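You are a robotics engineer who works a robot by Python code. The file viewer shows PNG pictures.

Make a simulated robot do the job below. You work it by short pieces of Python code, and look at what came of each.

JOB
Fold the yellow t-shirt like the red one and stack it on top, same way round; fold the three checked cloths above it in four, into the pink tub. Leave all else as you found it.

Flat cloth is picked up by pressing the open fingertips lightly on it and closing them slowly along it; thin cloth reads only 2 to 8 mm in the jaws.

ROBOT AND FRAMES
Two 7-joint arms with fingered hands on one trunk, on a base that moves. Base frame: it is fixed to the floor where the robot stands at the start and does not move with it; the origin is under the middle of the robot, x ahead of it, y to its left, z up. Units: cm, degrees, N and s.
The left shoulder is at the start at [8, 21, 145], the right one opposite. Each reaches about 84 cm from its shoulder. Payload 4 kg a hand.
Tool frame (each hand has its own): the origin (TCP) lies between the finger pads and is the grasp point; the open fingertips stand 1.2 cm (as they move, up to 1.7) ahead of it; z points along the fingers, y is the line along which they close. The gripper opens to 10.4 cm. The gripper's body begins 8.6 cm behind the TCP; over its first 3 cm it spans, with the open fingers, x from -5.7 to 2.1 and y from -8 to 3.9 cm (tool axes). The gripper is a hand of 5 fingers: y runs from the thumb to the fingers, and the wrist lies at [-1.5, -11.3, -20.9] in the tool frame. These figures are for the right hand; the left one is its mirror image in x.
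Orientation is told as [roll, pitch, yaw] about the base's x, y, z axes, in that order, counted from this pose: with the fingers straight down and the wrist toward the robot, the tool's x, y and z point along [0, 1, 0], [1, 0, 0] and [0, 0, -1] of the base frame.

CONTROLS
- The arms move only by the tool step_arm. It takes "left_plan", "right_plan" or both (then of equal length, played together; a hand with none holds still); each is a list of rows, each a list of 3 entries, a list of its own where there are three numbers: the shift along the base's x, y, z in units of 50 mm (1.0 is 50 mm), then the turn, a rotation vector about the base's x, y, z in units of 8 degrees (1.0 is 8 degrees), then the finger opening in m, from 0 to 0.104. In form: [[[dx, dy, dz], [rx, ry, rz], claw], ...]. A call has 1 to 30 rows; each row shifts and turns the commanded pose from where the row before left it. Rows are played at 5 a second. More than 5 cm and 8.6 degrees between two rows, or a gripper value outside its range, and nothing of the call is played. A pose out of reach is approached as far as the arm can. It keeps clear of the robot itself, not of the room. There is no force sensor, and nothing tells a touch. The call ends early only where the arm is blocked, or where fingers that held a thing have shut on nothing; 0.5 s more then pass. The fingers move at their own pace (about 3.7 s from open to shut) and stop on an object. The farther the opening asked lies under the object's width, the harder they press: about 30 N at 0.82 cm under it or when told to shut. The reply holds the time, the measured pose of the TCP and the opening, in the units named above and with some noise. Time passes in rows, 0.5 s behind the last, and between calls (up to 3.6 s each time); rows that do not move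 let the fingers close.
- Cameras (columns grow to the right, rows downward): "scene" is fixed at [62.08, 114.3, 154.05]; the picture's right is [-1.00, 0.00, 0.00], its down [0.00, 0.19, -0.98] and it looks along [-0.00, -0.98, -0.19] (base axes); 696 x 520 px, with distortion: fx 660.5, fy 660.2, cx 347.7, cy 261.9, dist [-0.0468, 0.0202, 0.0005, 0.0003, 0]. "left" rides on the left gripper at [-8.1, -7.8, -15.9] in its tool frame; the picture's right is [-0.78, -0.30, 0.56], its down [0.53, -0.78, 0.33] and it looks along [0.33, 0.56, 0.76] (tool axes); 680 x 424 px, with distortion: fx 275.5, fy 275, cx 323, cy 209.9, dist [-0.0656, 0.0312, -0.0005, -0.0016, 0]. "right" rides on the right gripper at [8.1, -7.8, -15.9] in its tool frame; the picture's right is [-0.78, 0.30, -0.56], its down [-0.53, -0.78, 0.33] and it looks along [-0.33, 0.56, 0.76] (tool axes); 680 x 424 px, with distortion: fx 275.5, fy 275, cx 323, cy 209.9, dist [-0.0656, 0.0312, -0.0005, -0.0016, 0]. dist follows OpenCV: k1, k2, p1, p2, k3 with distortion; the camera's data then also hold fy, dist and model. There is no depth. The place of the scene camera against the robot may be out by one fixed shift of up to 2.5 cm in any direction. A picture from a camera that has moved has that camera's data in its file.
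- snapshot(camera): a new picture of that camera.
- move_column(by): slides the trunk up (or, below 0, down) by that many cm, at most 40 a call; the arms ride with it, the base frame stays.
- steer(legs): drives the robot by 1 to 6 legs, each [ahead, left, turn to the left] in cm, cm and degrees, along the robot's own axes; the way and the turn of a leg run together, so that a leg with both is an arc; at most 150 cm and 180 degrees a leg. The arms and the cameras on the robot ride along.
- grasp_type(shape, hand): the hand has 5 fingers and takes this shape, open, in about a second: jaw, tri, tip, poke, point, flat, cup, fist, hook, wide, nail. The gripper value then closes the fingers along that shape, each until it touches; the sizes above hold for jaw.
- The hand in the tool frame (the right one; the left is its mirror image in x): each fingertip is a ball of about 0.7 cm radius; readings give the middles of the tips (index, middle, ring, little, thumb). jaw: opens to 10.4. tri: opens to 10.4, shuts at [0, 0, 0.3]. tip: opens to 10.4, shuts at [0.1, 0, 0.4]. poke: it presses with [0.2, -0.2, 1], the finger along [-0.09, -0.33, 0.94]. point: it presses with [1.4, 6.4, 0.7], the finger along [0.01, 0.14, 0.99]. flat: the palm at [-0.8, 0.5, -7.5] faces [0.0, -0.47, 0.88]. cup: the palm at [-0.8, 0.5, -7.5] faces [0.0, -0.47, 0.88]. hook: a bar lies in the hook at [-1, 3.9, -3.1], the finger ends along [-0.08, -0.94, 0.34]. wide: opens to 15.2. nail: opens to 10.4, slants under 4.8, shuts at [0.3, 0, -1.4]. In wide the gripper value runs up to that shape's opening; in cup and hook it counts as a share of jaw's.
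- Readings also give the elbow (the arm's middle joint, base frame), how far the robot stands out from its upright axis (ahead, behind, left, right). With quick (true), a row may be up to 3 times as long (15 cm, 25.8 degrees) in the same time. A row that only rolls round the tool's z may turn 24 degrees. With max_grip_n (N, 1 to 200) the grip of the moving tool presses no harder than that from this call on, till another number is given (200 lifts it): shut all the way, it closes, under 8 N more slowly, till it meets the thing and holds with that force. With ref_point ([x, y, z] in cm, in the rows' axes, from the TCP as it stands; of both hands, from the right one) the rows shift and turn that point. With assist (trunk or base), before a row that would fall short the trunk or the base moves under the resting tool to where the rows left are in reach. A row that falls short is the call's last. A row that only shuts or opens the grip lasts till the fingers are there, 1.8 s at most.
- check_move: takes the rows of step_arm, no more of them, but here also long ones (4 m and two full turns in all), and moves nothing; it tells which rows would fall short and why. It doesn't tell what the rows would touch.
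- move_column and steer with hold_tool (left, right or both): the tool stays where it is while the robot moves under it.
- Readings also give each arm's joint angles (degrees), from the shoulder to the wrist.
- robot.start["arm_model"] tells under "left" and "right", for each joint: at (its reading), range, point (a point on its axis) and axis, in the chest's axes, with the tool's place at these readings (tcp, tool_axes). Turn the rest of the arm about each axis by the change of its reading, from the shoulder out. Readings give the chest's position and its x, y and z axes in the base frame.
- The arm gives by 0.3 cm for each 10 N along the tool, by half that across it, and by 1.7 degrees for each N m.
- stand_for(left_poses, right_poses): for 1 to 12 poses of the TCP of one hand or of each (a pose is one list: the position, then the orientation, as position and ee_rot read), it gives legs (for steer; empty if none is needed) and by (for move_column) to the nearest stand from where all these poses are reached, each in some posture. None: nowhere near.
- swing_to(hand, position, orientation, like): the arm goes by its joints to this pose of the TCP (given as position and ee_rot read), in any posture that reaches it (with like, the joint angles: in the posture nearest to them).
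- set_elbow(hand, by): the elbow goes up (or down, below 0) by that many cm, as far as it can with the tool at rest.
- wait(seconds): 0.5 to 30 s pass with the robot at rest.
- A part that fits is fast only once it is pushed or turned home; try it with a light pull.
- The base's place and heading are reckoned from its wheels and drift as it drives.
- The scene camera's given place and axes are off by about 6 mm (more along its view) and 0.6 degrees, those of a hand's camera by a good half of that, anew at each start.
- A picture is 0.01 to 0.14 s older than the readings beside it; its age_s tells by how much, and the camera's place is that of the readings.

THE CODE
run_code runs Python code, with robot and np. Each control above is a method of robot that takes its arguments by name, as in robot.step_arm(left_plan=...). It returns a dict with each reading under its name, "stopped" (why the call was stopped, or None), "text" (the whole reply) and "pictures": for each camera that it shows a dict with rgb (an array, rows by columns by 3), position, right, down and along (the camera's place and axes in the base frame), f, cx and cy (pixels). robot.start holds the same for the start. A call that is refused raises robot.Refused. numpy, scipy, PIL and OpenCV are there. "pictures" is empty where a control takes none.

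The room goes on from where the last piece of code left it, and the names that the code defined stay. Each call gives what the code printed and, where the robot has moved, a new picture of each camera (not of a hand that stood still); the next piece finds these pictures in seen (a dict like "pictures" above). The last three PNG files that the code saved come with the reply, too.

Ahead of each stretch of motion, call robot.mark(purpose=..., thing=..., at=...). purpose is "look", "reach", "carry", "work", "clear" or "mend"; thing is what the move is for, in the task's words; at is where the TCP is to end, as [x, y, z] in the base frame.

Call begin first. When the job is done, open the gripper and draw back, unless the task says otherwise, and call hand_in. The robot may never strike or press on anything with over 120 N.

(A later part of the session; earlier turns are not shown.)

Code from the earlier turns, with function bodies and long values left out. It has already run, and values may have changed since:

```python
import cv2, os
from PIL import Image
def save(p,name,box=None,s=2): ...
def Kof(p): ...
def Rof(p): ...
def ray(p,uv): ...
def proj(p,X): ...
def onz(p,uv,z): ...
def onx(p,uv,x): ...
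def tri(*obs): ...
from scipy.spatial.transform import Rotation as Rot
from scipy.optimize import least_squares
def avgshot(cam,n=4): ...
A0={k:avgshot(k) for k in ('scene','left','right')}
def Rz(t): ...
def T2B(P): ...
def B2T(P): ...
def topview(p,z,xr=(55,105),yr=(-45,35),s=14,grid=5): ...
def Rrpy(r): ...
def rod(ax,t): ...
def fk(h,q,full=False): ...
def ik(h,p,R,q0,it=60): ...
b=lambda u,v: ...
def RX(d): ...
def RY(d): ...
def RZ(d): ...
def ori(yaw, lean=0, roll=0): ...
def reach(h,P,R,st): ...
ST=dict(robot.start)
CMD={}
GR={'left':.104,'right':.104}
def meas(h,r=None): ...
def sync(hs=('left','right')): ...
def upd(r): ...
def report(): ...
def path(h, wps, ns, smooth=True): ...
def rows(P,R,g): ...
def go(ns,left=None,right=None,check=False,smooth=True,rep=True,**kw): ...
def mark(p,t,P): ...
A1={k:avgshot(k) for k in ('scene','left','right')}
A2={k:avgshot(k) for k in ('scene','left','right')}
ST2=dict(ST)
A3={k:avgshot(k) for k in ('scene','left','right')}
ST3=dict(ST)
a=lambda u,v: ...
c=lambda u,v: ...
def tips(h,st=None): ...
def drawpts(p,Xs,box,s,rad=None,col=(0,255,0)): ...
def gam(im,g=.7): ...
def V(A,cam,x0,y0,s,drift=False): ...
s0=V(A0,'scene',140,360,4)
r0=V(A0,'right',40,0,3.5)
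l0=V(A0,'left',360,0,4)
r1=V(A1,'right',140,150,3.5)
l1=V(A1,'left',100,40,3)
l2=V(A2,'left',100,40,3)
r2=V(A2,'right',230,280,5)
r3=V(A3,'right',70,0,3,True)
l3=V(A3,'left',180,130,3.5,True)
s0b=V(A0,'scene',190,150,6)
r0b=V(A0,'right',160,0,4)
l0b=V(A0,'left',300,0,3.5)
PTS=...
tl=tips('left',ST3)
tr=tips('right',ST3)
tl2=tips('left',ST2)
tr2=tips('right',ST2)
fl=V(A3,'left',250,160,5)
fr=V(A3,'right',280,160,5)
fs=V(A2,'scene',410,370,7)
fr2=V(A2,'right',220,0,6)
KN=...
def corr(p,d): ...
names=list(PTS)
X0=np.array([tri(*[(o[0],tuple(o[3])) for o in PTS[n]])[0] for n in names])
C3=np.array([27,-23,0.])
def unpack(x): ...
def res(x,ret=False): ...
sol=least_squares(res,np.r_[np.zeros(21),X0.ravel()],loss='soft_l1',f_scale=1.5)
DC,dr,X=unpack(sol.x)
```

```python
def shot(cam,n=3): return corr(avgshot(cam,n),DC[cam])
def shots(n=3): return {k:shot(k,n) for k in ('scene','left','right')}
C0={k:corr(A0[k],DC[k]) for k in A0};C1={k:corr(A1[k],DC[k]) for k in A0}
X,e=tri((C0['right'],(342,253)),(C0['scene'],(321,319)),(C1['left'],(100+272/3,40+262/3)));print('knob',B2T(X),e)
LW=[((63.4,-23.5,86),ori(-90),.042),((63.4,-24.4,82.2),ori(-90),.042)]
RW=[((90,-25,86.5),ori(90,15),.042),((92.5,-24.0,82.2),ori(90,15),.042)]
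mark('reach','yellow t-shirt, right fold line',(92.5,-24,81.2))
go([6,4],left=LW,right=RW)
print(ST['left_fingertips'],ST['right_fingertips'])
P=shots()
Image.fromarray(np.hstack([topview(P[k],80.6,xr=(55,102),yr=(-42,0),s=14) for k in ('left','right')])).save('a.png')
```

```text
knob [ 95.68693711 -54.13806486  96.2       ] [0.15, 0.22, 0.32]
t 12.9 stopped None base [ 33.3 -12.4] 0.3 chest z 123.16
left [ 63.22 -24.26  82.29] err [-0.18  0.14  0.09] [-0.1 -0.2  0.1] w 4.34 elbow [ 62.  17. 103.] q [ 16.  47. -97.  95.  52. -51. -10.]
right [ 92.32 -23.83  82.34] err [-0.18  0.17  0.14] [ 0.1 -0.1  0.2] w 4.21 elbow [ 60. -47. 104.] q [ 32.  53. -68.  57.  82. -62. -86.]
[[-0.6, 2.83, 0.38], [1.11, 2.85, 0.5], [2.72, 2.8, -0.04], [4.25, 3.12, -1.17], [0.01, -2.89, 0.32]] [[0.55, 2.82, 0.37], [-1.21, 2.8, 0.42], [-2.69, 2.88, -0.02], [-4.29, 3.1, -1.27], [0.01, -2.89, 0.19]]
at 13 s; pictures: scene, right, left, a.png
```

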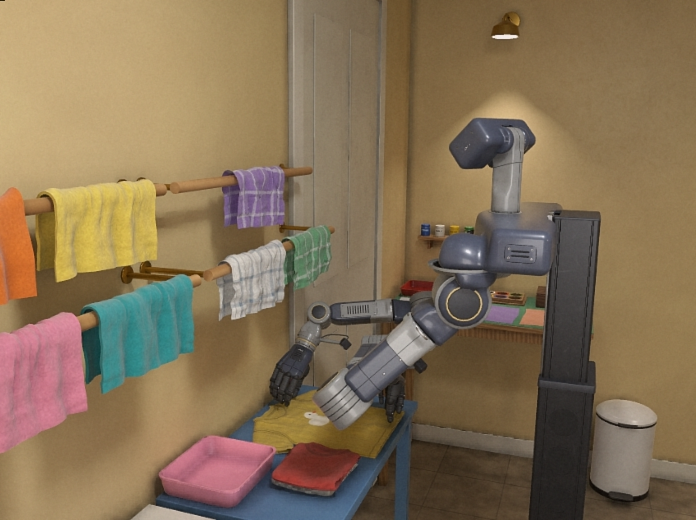

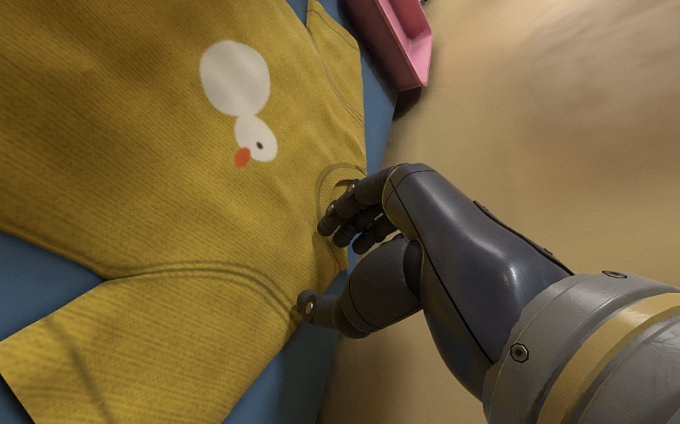

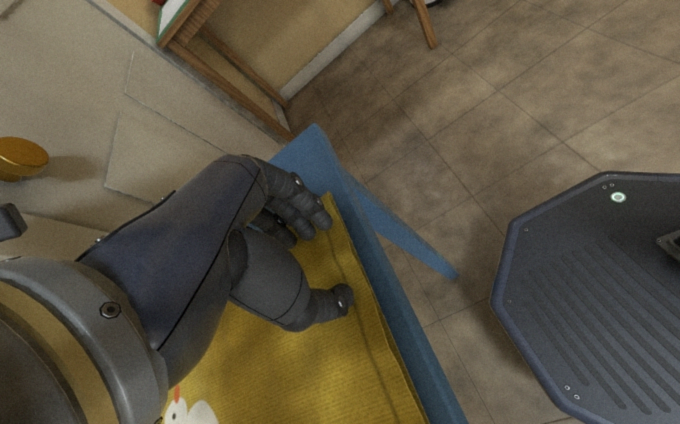

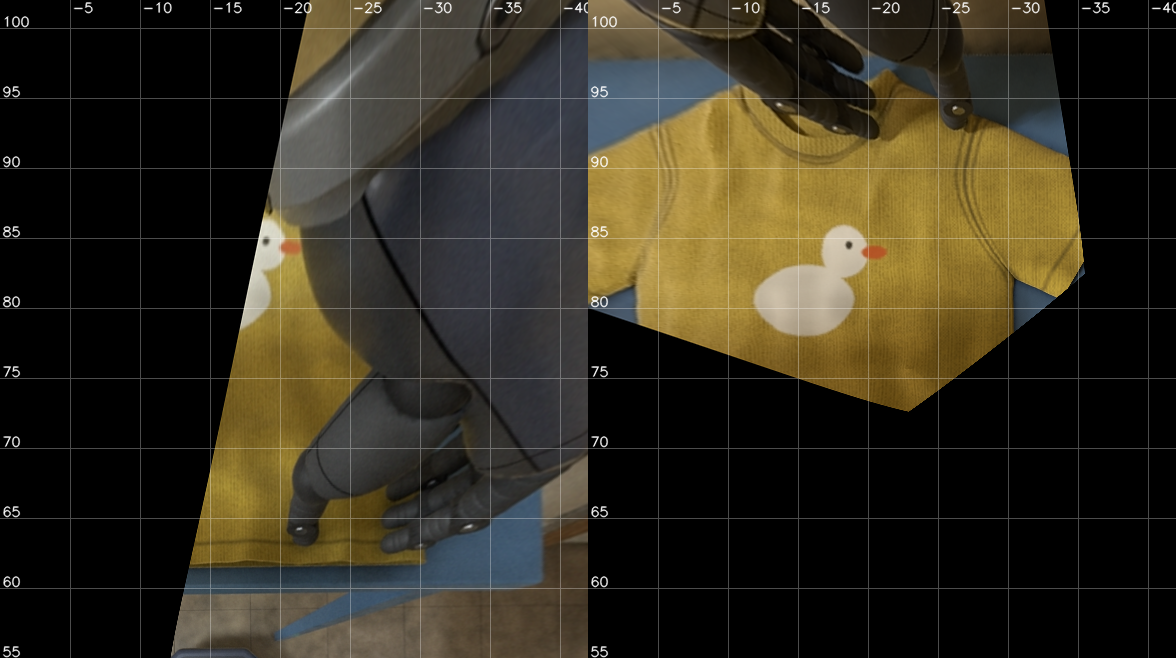

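```python
def rd(n=4):
    rs=[robot.snapshot(camera='scene') for i in range(n)]
    out={}
    for k in rs[0]:
        if k.startswith(('left_','right_')) and not k.endswith('shape'): out[k]=np.mean([r[k] for r in rs],0)
    return out
r=robot.snapshot(camera='scene');print(r.keys())
go([2],left=[((63.5,-24.5,81.3),)],right=[((92.0,-24.1,81.25),)])
print(ST['left_fingertips'],ST['right_fingertips'])
```

```text
dict_keys(['stopped', 'text', 'taken', 'pictures'])
t 13.8 stopped None base [ 33.3 -12.4] 0.3 chest z 123.16
left [ 63.3  -24.42  81.41] err [-0.2   0.08  0.11] [-0.1 -0.1  0.1] w 4.34 elbow [ 62.  17. 103.] q [ 16.  46. -98.  94.  52. -50. -10.]
right [ 91.84 -23.95  81.46] err [-0.16  0.15  0.21] [ 0.1 -0.1  0.2] w 4.21 elbow [ 60. -47. 104.] q [ 32.  51. -68.  57.  82. -62. -86.]
[[-0.6, 2.83, 0.38], [1.11, 2.85, 0.5], [2.72, 2.8, -0.04], [4.25, 3.12, -1.17], [0.01, -2.89, 0.32]] [[0.55, 2.82, 0.37], [-1.21, 2.8, 0.42], [-2.69, 2.88, -0.02], [-4.29, 3.1, -1.27], [0.01, -2.89, 0.19]]
at 14 s; pictures: scene, right, left
```

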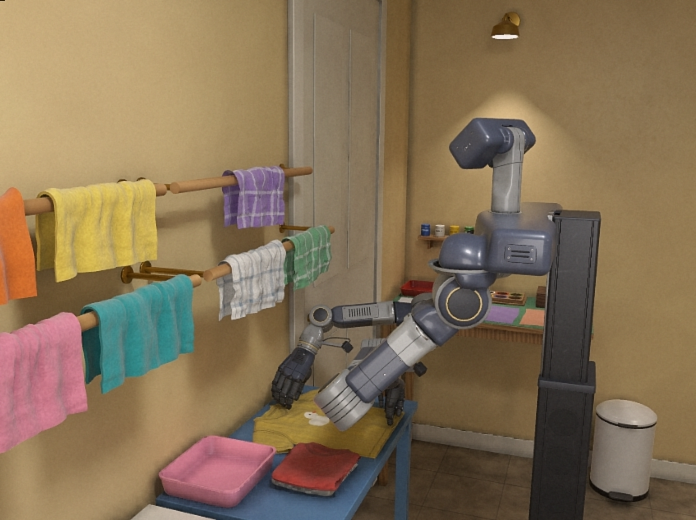

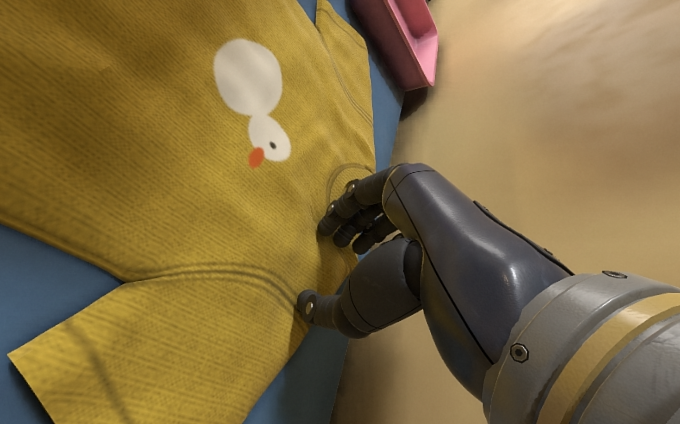

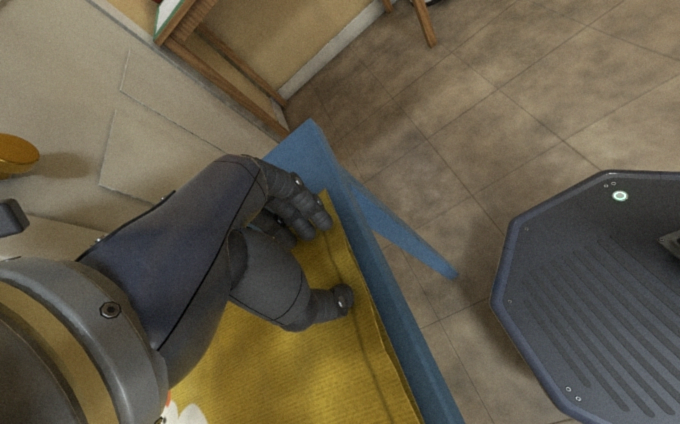

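```python
go([2],left=[((63.5,-24.5,80.8),)],right=[((92.0,-24.1,80.75),)])
print(ST['left_fingertips'],ST['right_fingertips'])
```

```text
t 14.6 stopped None base [ 33.3 -12.4] 0.3 chest z 123.19
left [ 63.3  -24.45  81.32] err [-0.2   0.05  0.52] [-0.5 -0.3  0.1] w 4.21 elbow [ 62.  17. 102.] q [ 16.  46. -98.  93.  52. -50. -11.]
right [ 91.82 -23.84  81.4 ] err [-0.18  0.26  0.65] [ 0.6 -0.3  0.1] w 4.08 elbow [ 60. -47. 104.] q [ 32.  51. -68.  56.  82. -61. -87.]
[[-0.62, 2.71, 0.39], [1.11, 2.85, 0.5], [2.72, 2.8, -0.04], [4.25, 3.12, -1.17], [-0.03, -2.96, 0.33]] [[0.61, 2.64, 0.42], [-1.21, 2.8, 0.42], [-2.69, 2.88, -0.02], [-4.29, 3.1, -1.27], [0.01, -2.89, 0.19]]
at 15 s; pictures: scene
```

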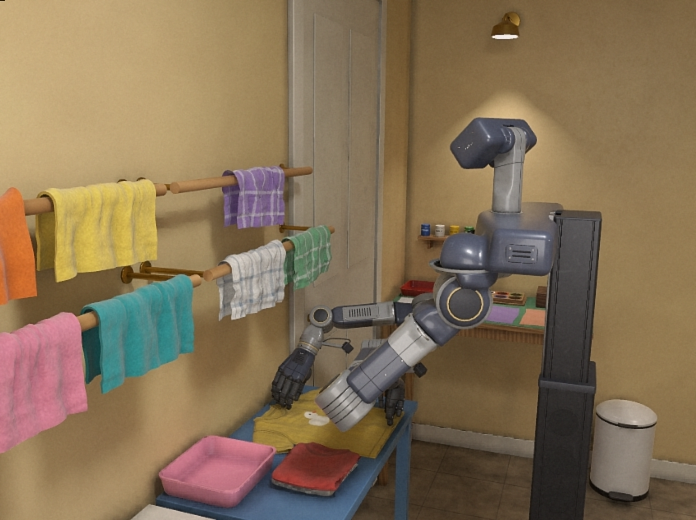

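```python
def pinch(hs,dz=0.0,step=.004,tail=4,**kw):
    g0=max(GR[h] for h in hs);gs=list(np.arange(g0-step,.0125,-step))+[0.]*tail
    pl={}
    for h in hs:
        pl[h+'_plan']=[[[0,0,(dz/5 if i==0 else 0)],[0,0,0],float(min(g,GR[h]))] for i,g in enumerate(gs)]
        CMD[h]=(CMD[h][0]+[0,0,dz],CMD[h][1]);GR[h]=0.
    r=upd(robot.step_arm(**pl,**kw));report();print({h:ST[h+'_fingertips'] for h in hs});return r
mark('work','yellow t-shirt, pinch right fold line',(92,-24,81.3))
r=pinch(('left','right'),dz=0.15)
P=shots()
Image.fromarray(np.hstack([drawpts(P['left'],[],(230,150,410,360),4),drawpts(P['right'],[],(240,150,420,360),4)])).save('a.png')
```

```text
t 17.8 stopped None base [ 33.3 -12.4] 0.3 chest z 123.16
left [ 63.28 -24.45  81.26] err [-0.22  0.05  0.31] [-0.4 -0.3  0.1] w 0.57 elbow [ 62.  17. 102.] q [ 16.  46. -98.  93.  52. -50. -11.]
right [ 91.73 -23.96  81.42] err [-0.27  0.14  0.52] [ 0.2 -0.1  0.2] w 0.13 elbow [ 60. -47. 104.] q [ 32.  52. -70.  56.  83. -61. -87.]
{'left': [[-0.53, 0.95, 0.2], [1.07, 1.2, 0.31], [2.79, 0.56, 0.08], [4.29, 0.81, -1.19], [0.34, -0.07, -0.07]], 'right': [[0.65, 0.75, 0.37], [-1.21, 0.77, 0.4], [-2.76, 0.2, -0.06], [-4.24, 0.37, -1.22], [-0.29, 0.16, -0.26]]}
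at 18 s; pictures: scene, right, left, a.png
```

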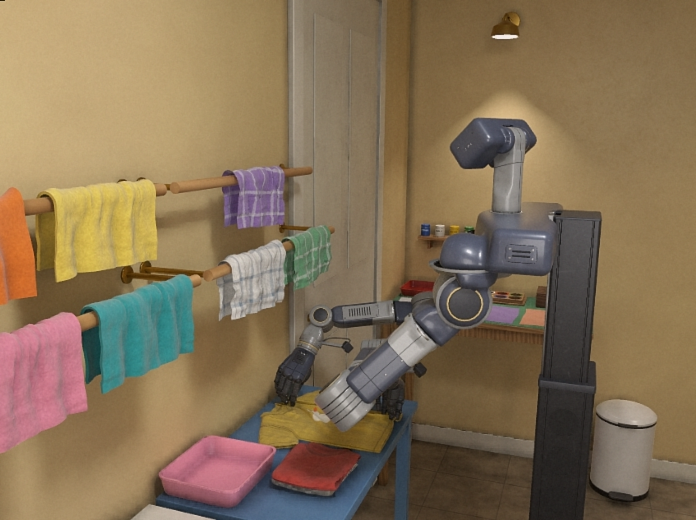

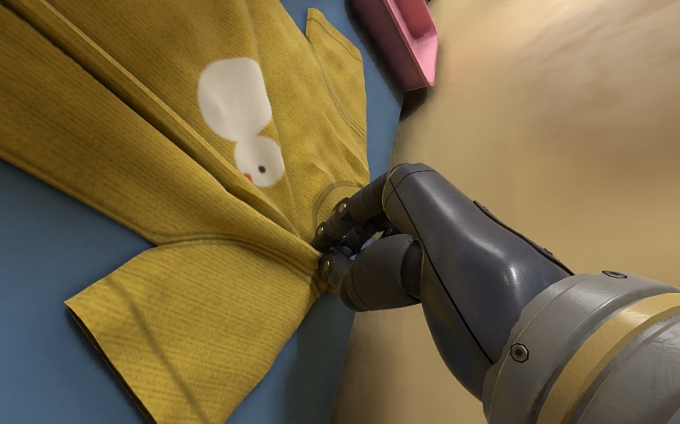

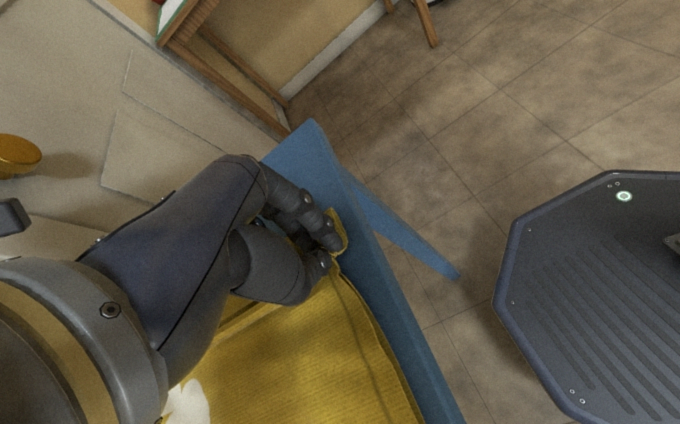

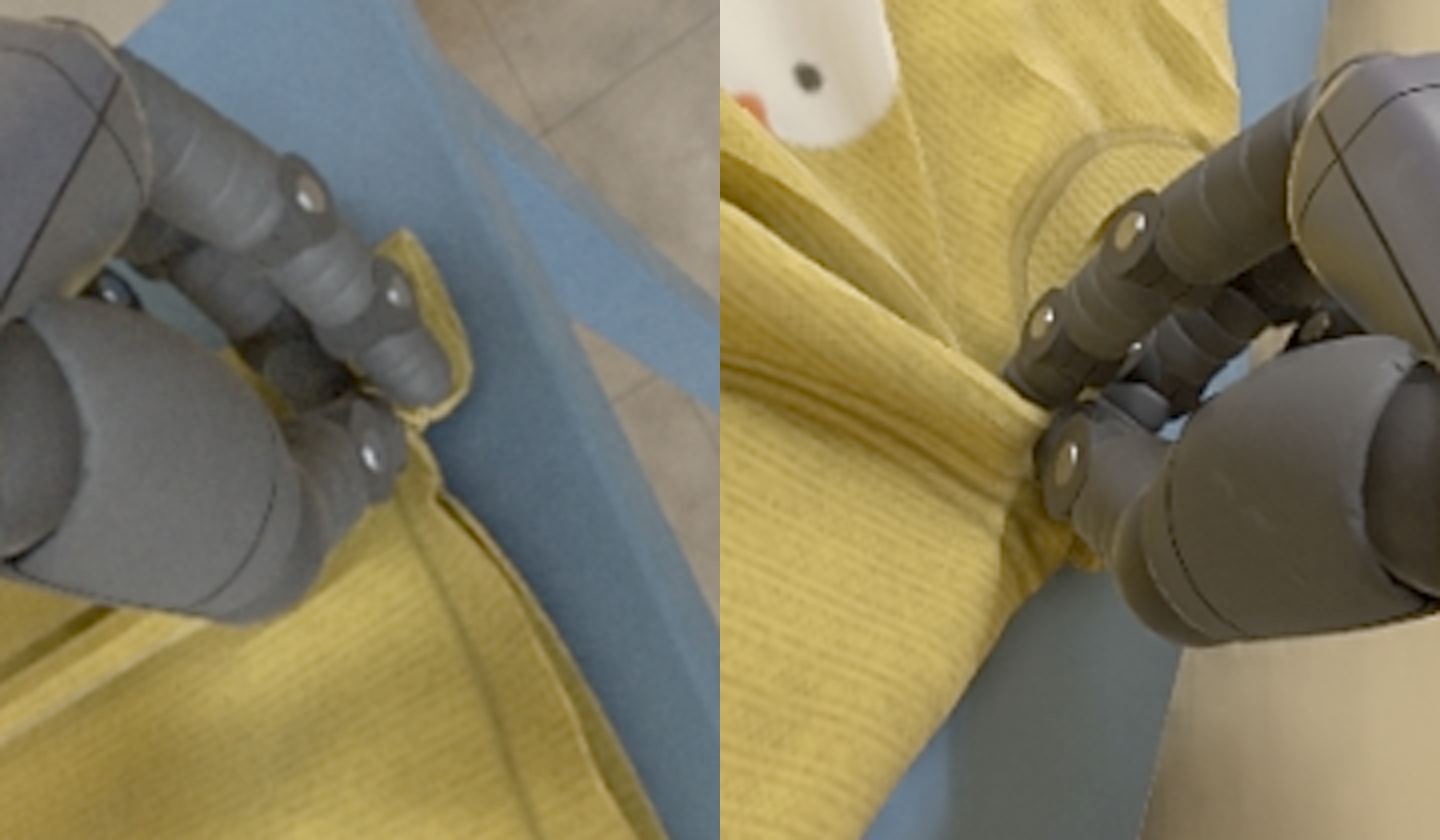

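```python
print(CMD['left'][0],CMD['right'][0],GR)
mark('work','yellow t-shirt, fold right side under',(92,-14,94.5))
go([2,4],left=[((63.5,-24.2,83),ori(-90)),((63.5,-21.5,88),ori(-90))],right=[((92,-23.8,83),ori(90,15,2)),((92.2,-21.2,88),ori(90,15,12))])
print({h:ST[h+'_fingertips'] for h in ('left','right')})
P=shots()
save(gam(P['scene']['rgb']),'a.png',(220,320,440,500),5)
```

```text
[ 63.5  -24.5   80.95] [ 92.  -24.1  80.9] {'left': 0.0, 'right': 0.0}
t 20.1 stopped None base [ 33.3 -12.4] 0.3 chest z 123.01
left [ 63.31 -21.39  88.05] err [-0.19  0.11  0.05] [-0.1 -0.2  0.1] w 0.21 elbow [ 63.  20. 105.] q [ 22.  52. -95. 106.  57. -59.  -8.]
right [ 92.08 -21.06  88.22] err [-0.12  0.14  0.22] [0.2 0.  0.1] w 0.03 elbow [ 60. -47. 104.] q [ 33.  52. -63.  61.  90. -65. -85.]
{'left': [[-0.8, 0.58, 0.35], [1.14, 1.27, 0.51], [2.82, 0.53, 0.06], [4.17, 0.4, -1.23], [0.31, -0.02, -0.17]], 'right': [[0.76, 0.69, 0.34], [-1.21, 0.77, 0.4], [-2.76, 0.2, -0.06], [-4.2, 0.34, -1.2], [-0.33, 0.18, -0.03]]}
at 20 s; pictures: scene, right, left, a.png
```

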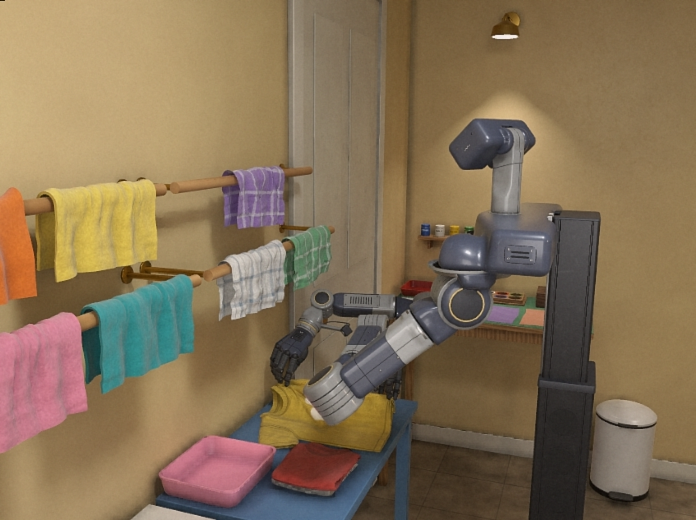

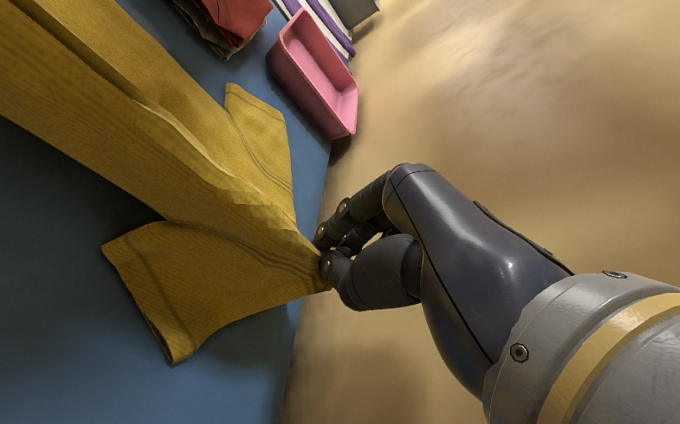

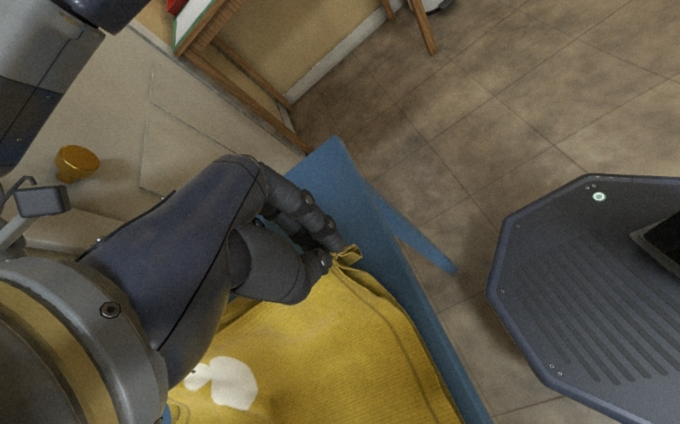

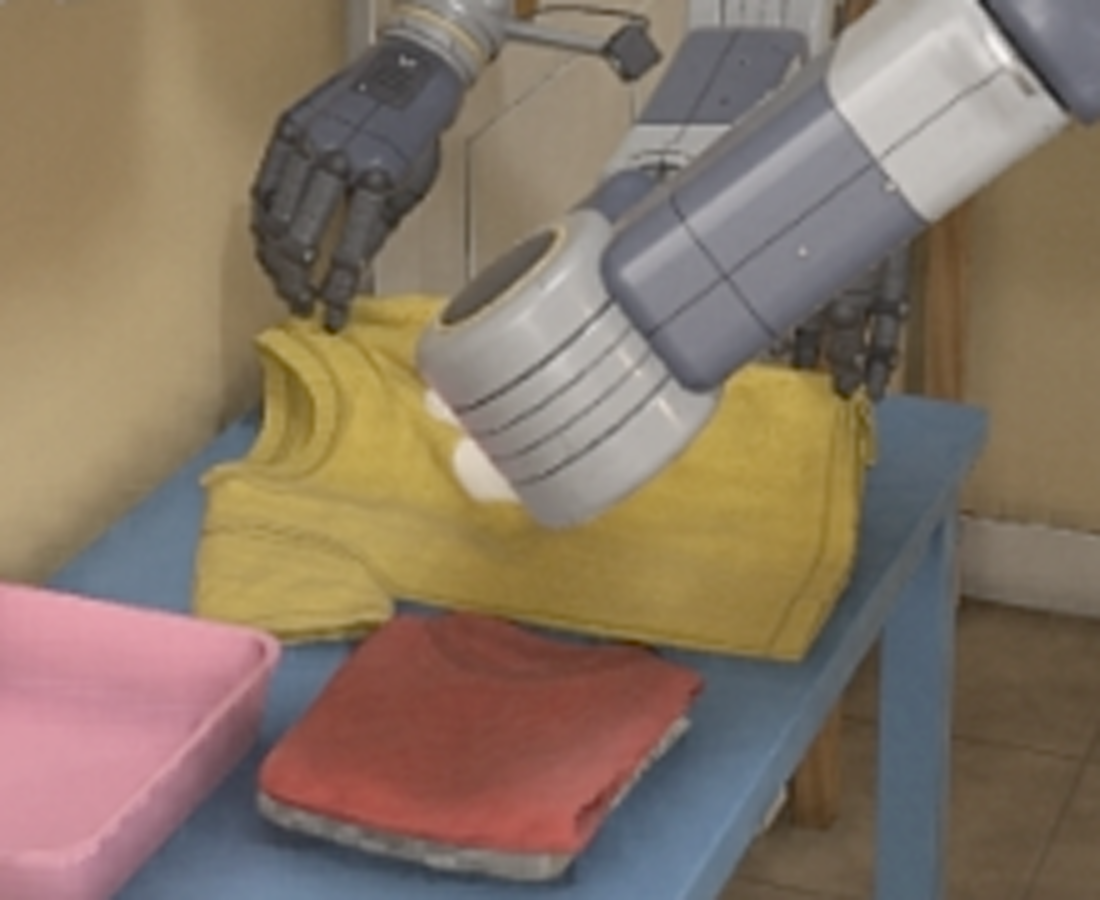

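```python
go([5],left=[((63.5,-15.5,94.5),ori(-90))],right=[((92.2,-15.2,94.8),ori(90,15,25))])
P=shots()
save(gam(P['scene']['rgb']),'a.png',(220,280,440,500),5)
save(gam(P['right']['rgb']),'b.png',(0,0,420,424),2.5)
```

```text
t 21.9 stopped None base [ 33.3 -12.4] 0.3 chest z 123.11
left [ 63.32 -15.37  94.59] err [-0.18  0.13  0.09] [-0.1 -0.2  0.1] w 0.21 elbow [ 61.  25. 108.] q [ 33.  58. -90. 118.  67. -67. -10.]
right [ 92.   -15.06  94.95] err [-0.2   0.14  0.15] [-0.1 -0.2  0.1] w 0.03 elbow [ 61. -46. 104.] q [ 30.  52. -57.  65.  98. -64. -82.]
at 22 s; pictures: scene, right, left, a.png, b.png
```

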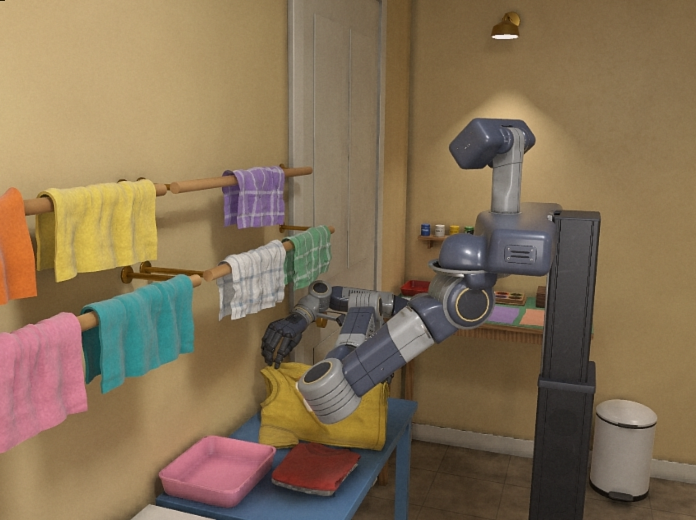

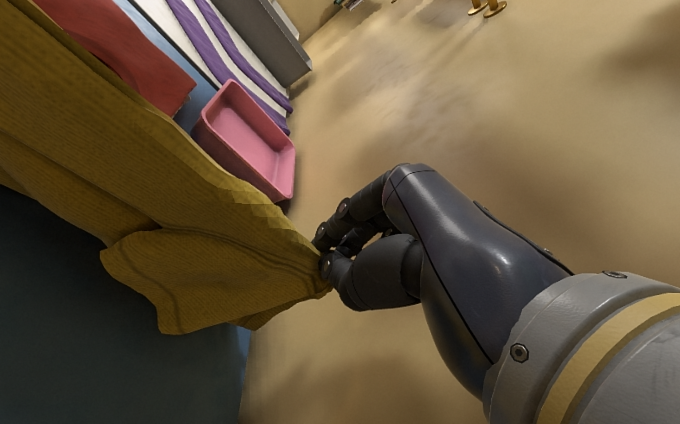

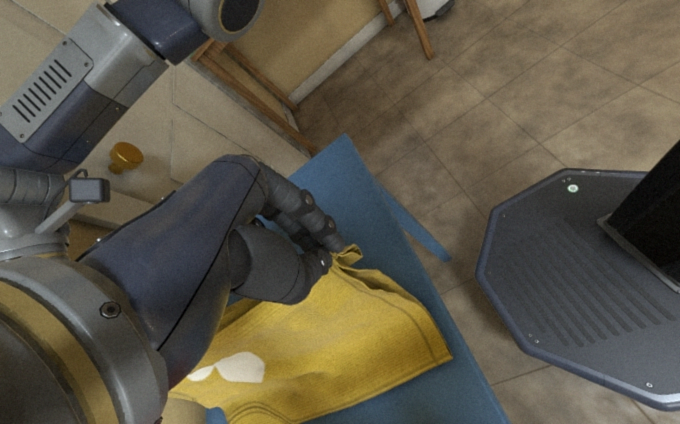

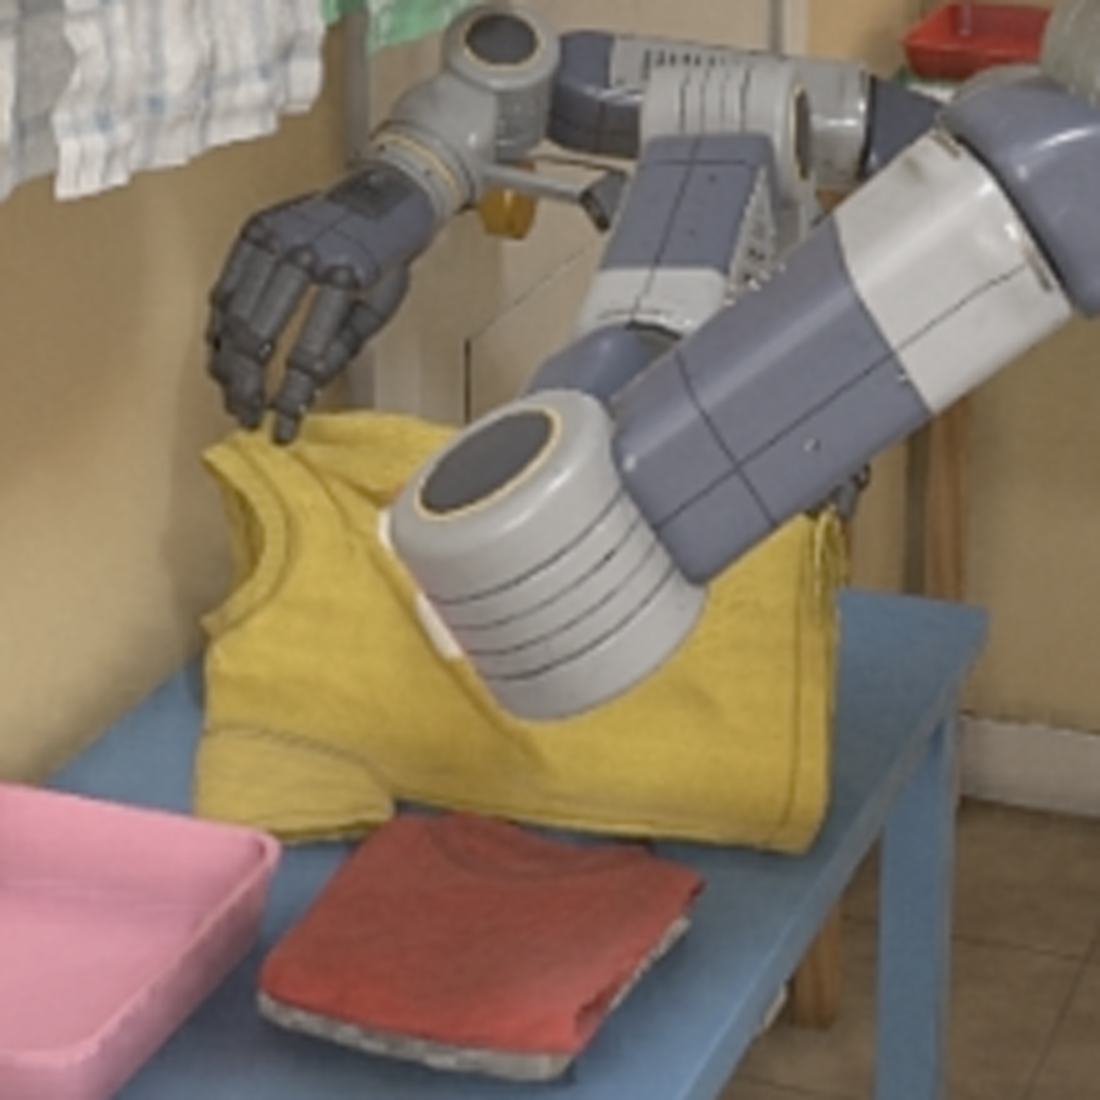

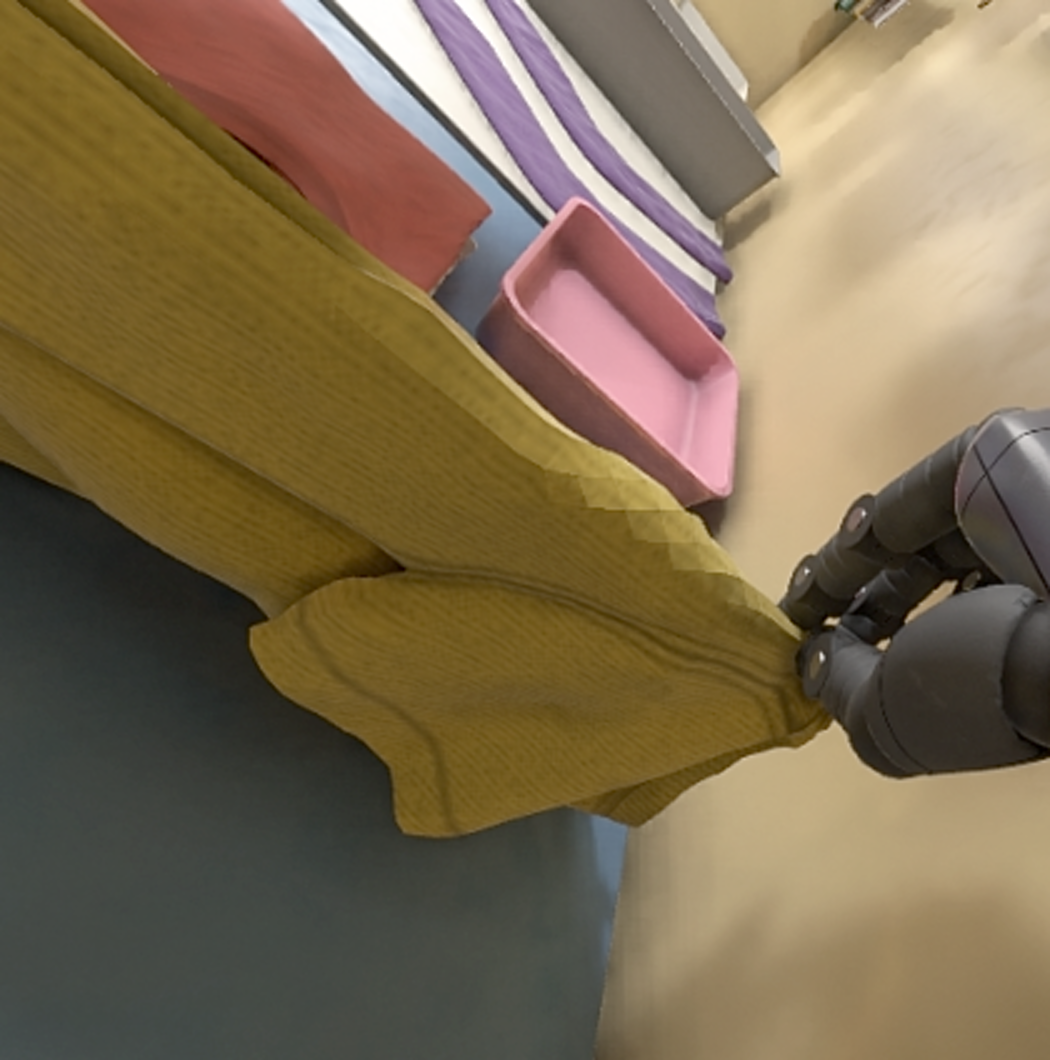

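```python
mark('work','yellow t-shirt, fold right side under',(92.2,-29,82.4))
go([3,3,3],left=[((63.5,-19,92),),((63.5,-22,89),),((63.5,-24.5,86),ori(-90))],right=[((92.2,-18.7,92.2),ori(90,15,23)),((92.2,-21.7,89.1),ori(90,15,20)),((92.2,-24.2,86),ori(90,15,16))])
P=shots()
save(gam(P['scene']['rgb']),'a.png',(220,320,440,500),5)
save(gam(P['right']['rgb']),'b.png',(0,0,420,424),2.5)
save(gam(P['left']['rgb']),'c.png',(230,150,500,424),4)
```

```text
t 24.4 stopped None base [ 33.3 -12.4] 0.3 chest z 123.1
left [ 63.31 -24.44  86.01] err [-0.19  0.06  0.01] [ 0.  -0.2  0.1] w 0.21 elbow [ 63.  17. 104.] q [ 15.  50. -93.  99.  54. -56.  -7.]
right [ 91.96 -24.13  86.12] err [-0.24  0.07  0.12] [0.2 0.1 0.2] w 0.03 elbow [ 58. -47. 103.] q [ 36.  50. -60.  55.  94. -68. -96.]
at 25 s; pictures: scene, right, left, a.png, b.png, c.png
```

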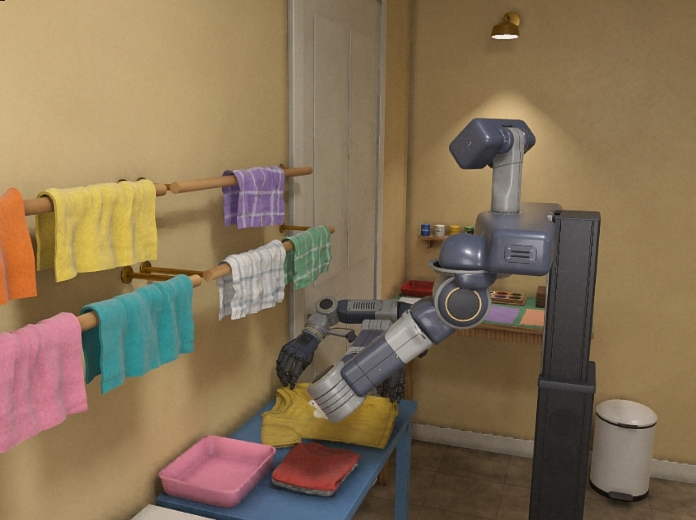

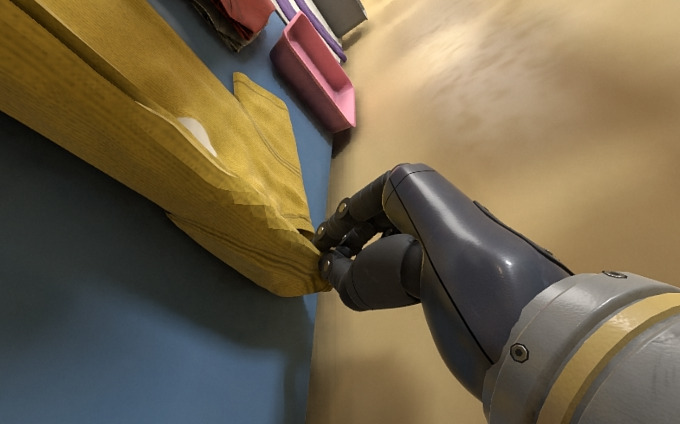

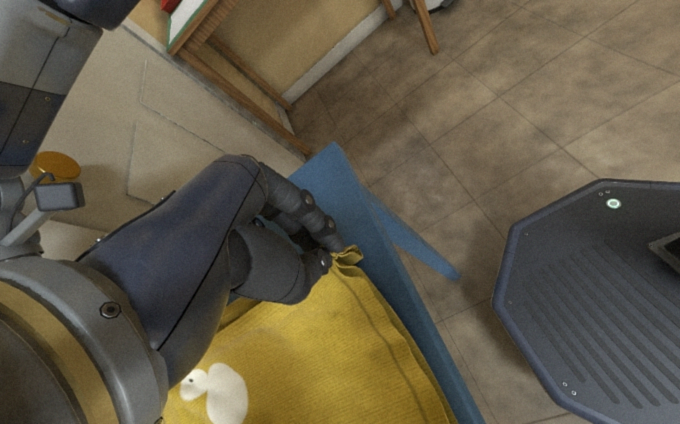

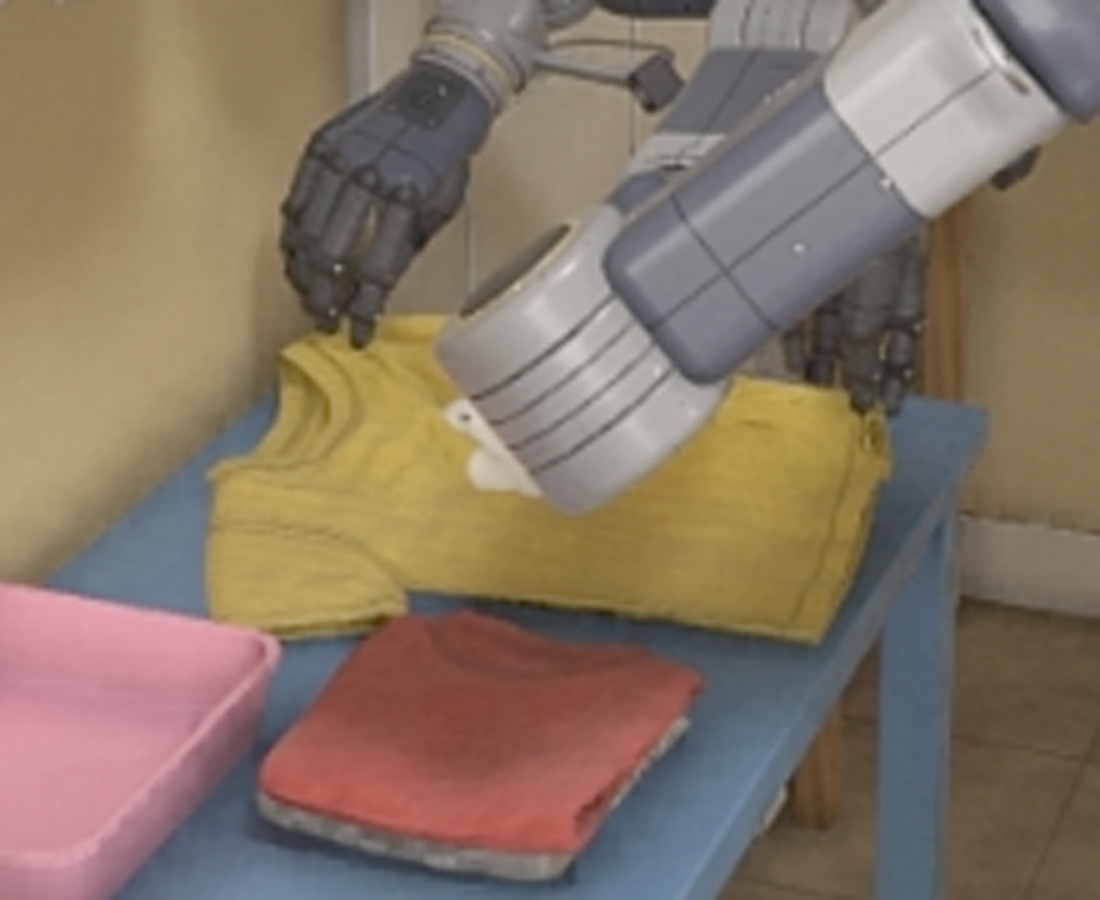

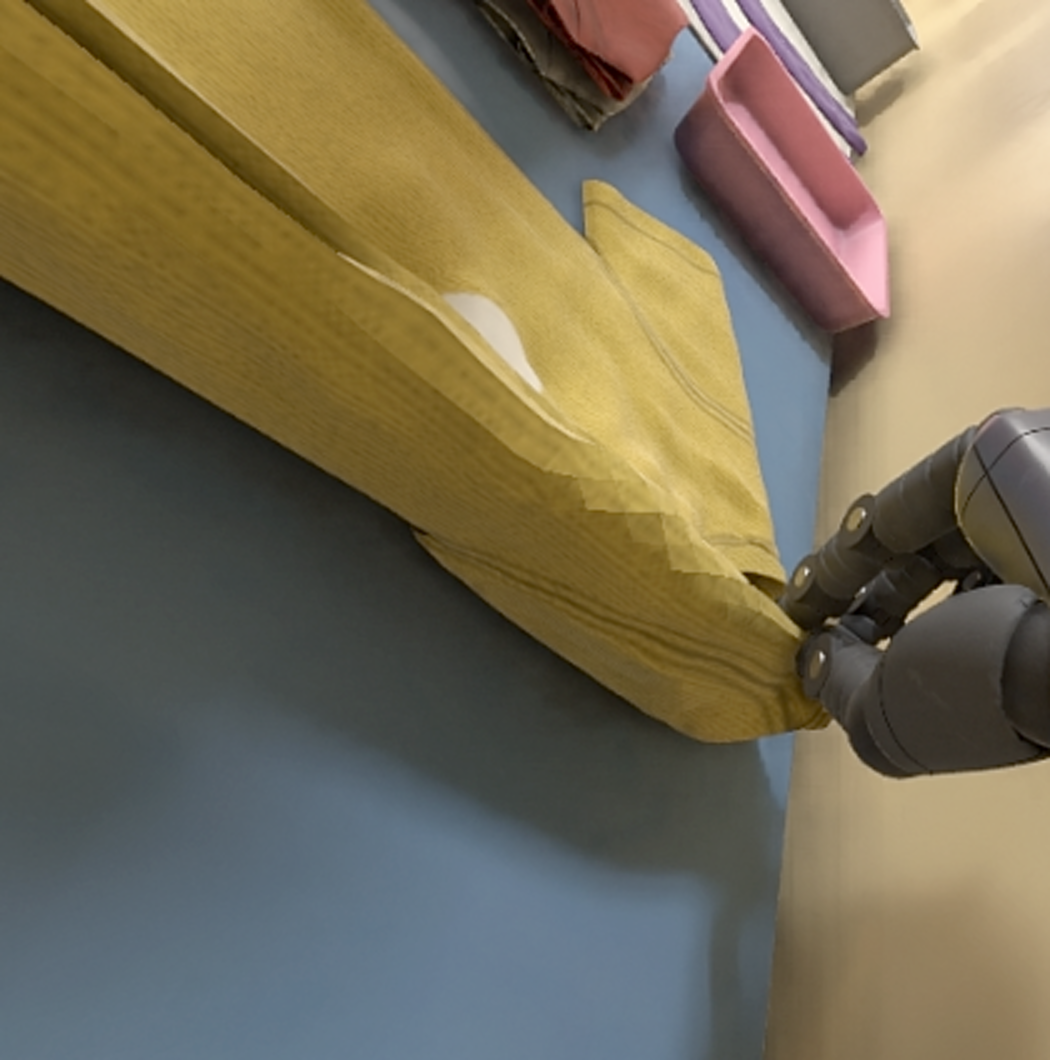

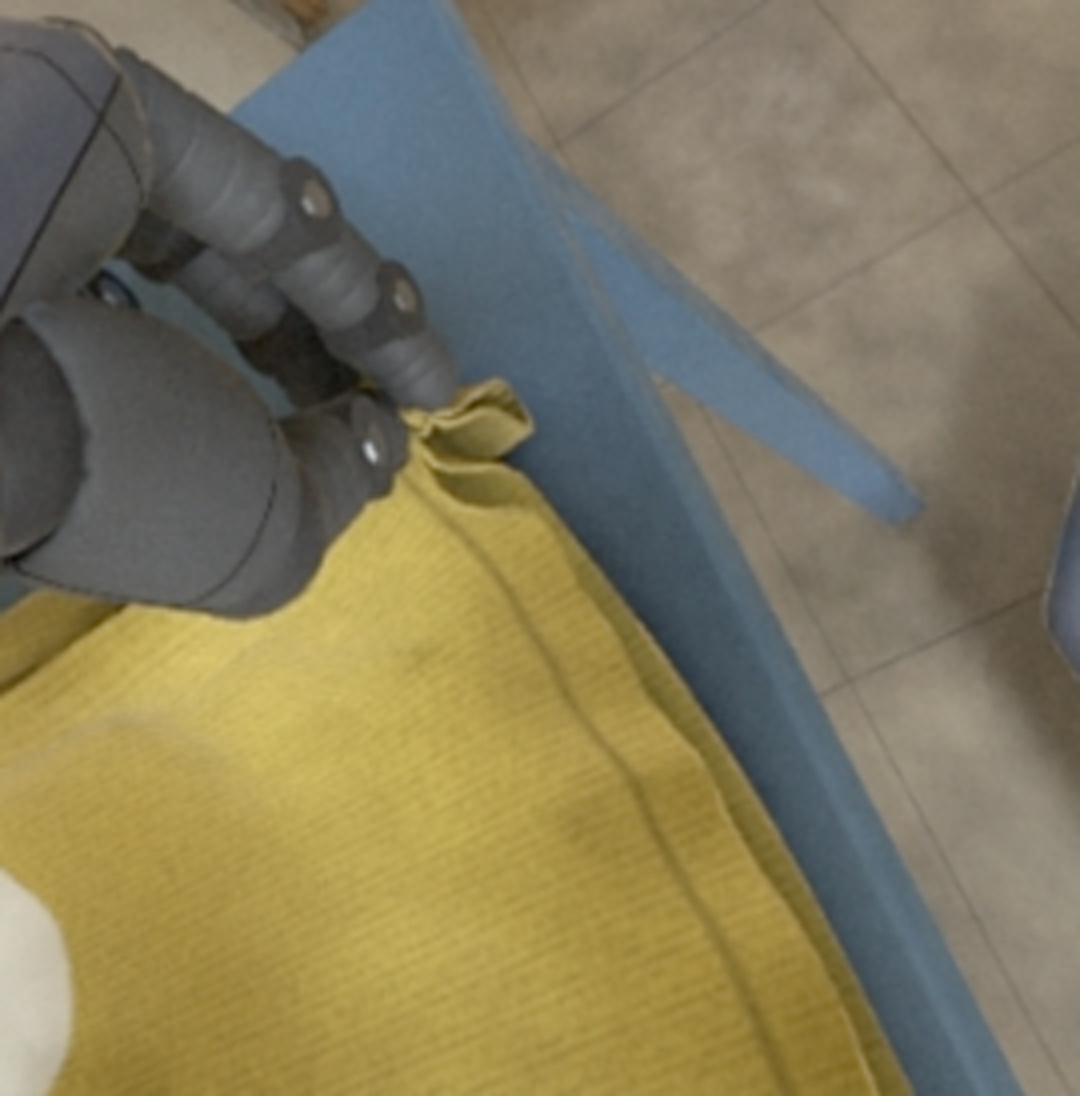

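```python
go([2,3,3],left=[((63.5,-25.8,84.3),),((63.5,-28.3,83.1),),((63.5,-30.8,82.1),ori(-90,0,8))],right=[((92.2,-25.5,84.5),ori(90,15,14)),((92.2,-28,83.3),ori(90,15,12)),((92.2,-30.5,82.3),ori(90,15,10))])
P=shots()
save(gam(P['scene']['rgb']),'a.png',(220,320,440,500),5)
save(gam(P['right']['rgb']),'b.png',(0,0,420,424),2.5)
save(gam(P['left']['rgb']),'c.png',(230,150,500,424),4)
```

```text
t 26.8 stopped None base [ 33.3 -12.4] 0.3 chest z 123.05
left [ 63.33 -30.71  82.22] err [-0.17  0.09  0.12] [-0.3  0.   0. ] w 0.21 elbow [ 65.   8. 105.] q [ -8.  53. -87.  81.  54. -57.  -2.]
right [ 92.03 -30.43  82.47] err [-0.17  0.07  0.17] [-0.  -0.  -0.1] w 0.03 elbow [ 58. -48. 103.] q [  39.   51.  -61.   49.   92.  -70. -102.]
at 34 s; pictures: scene, right, left, a.png, b.png, c.png
```

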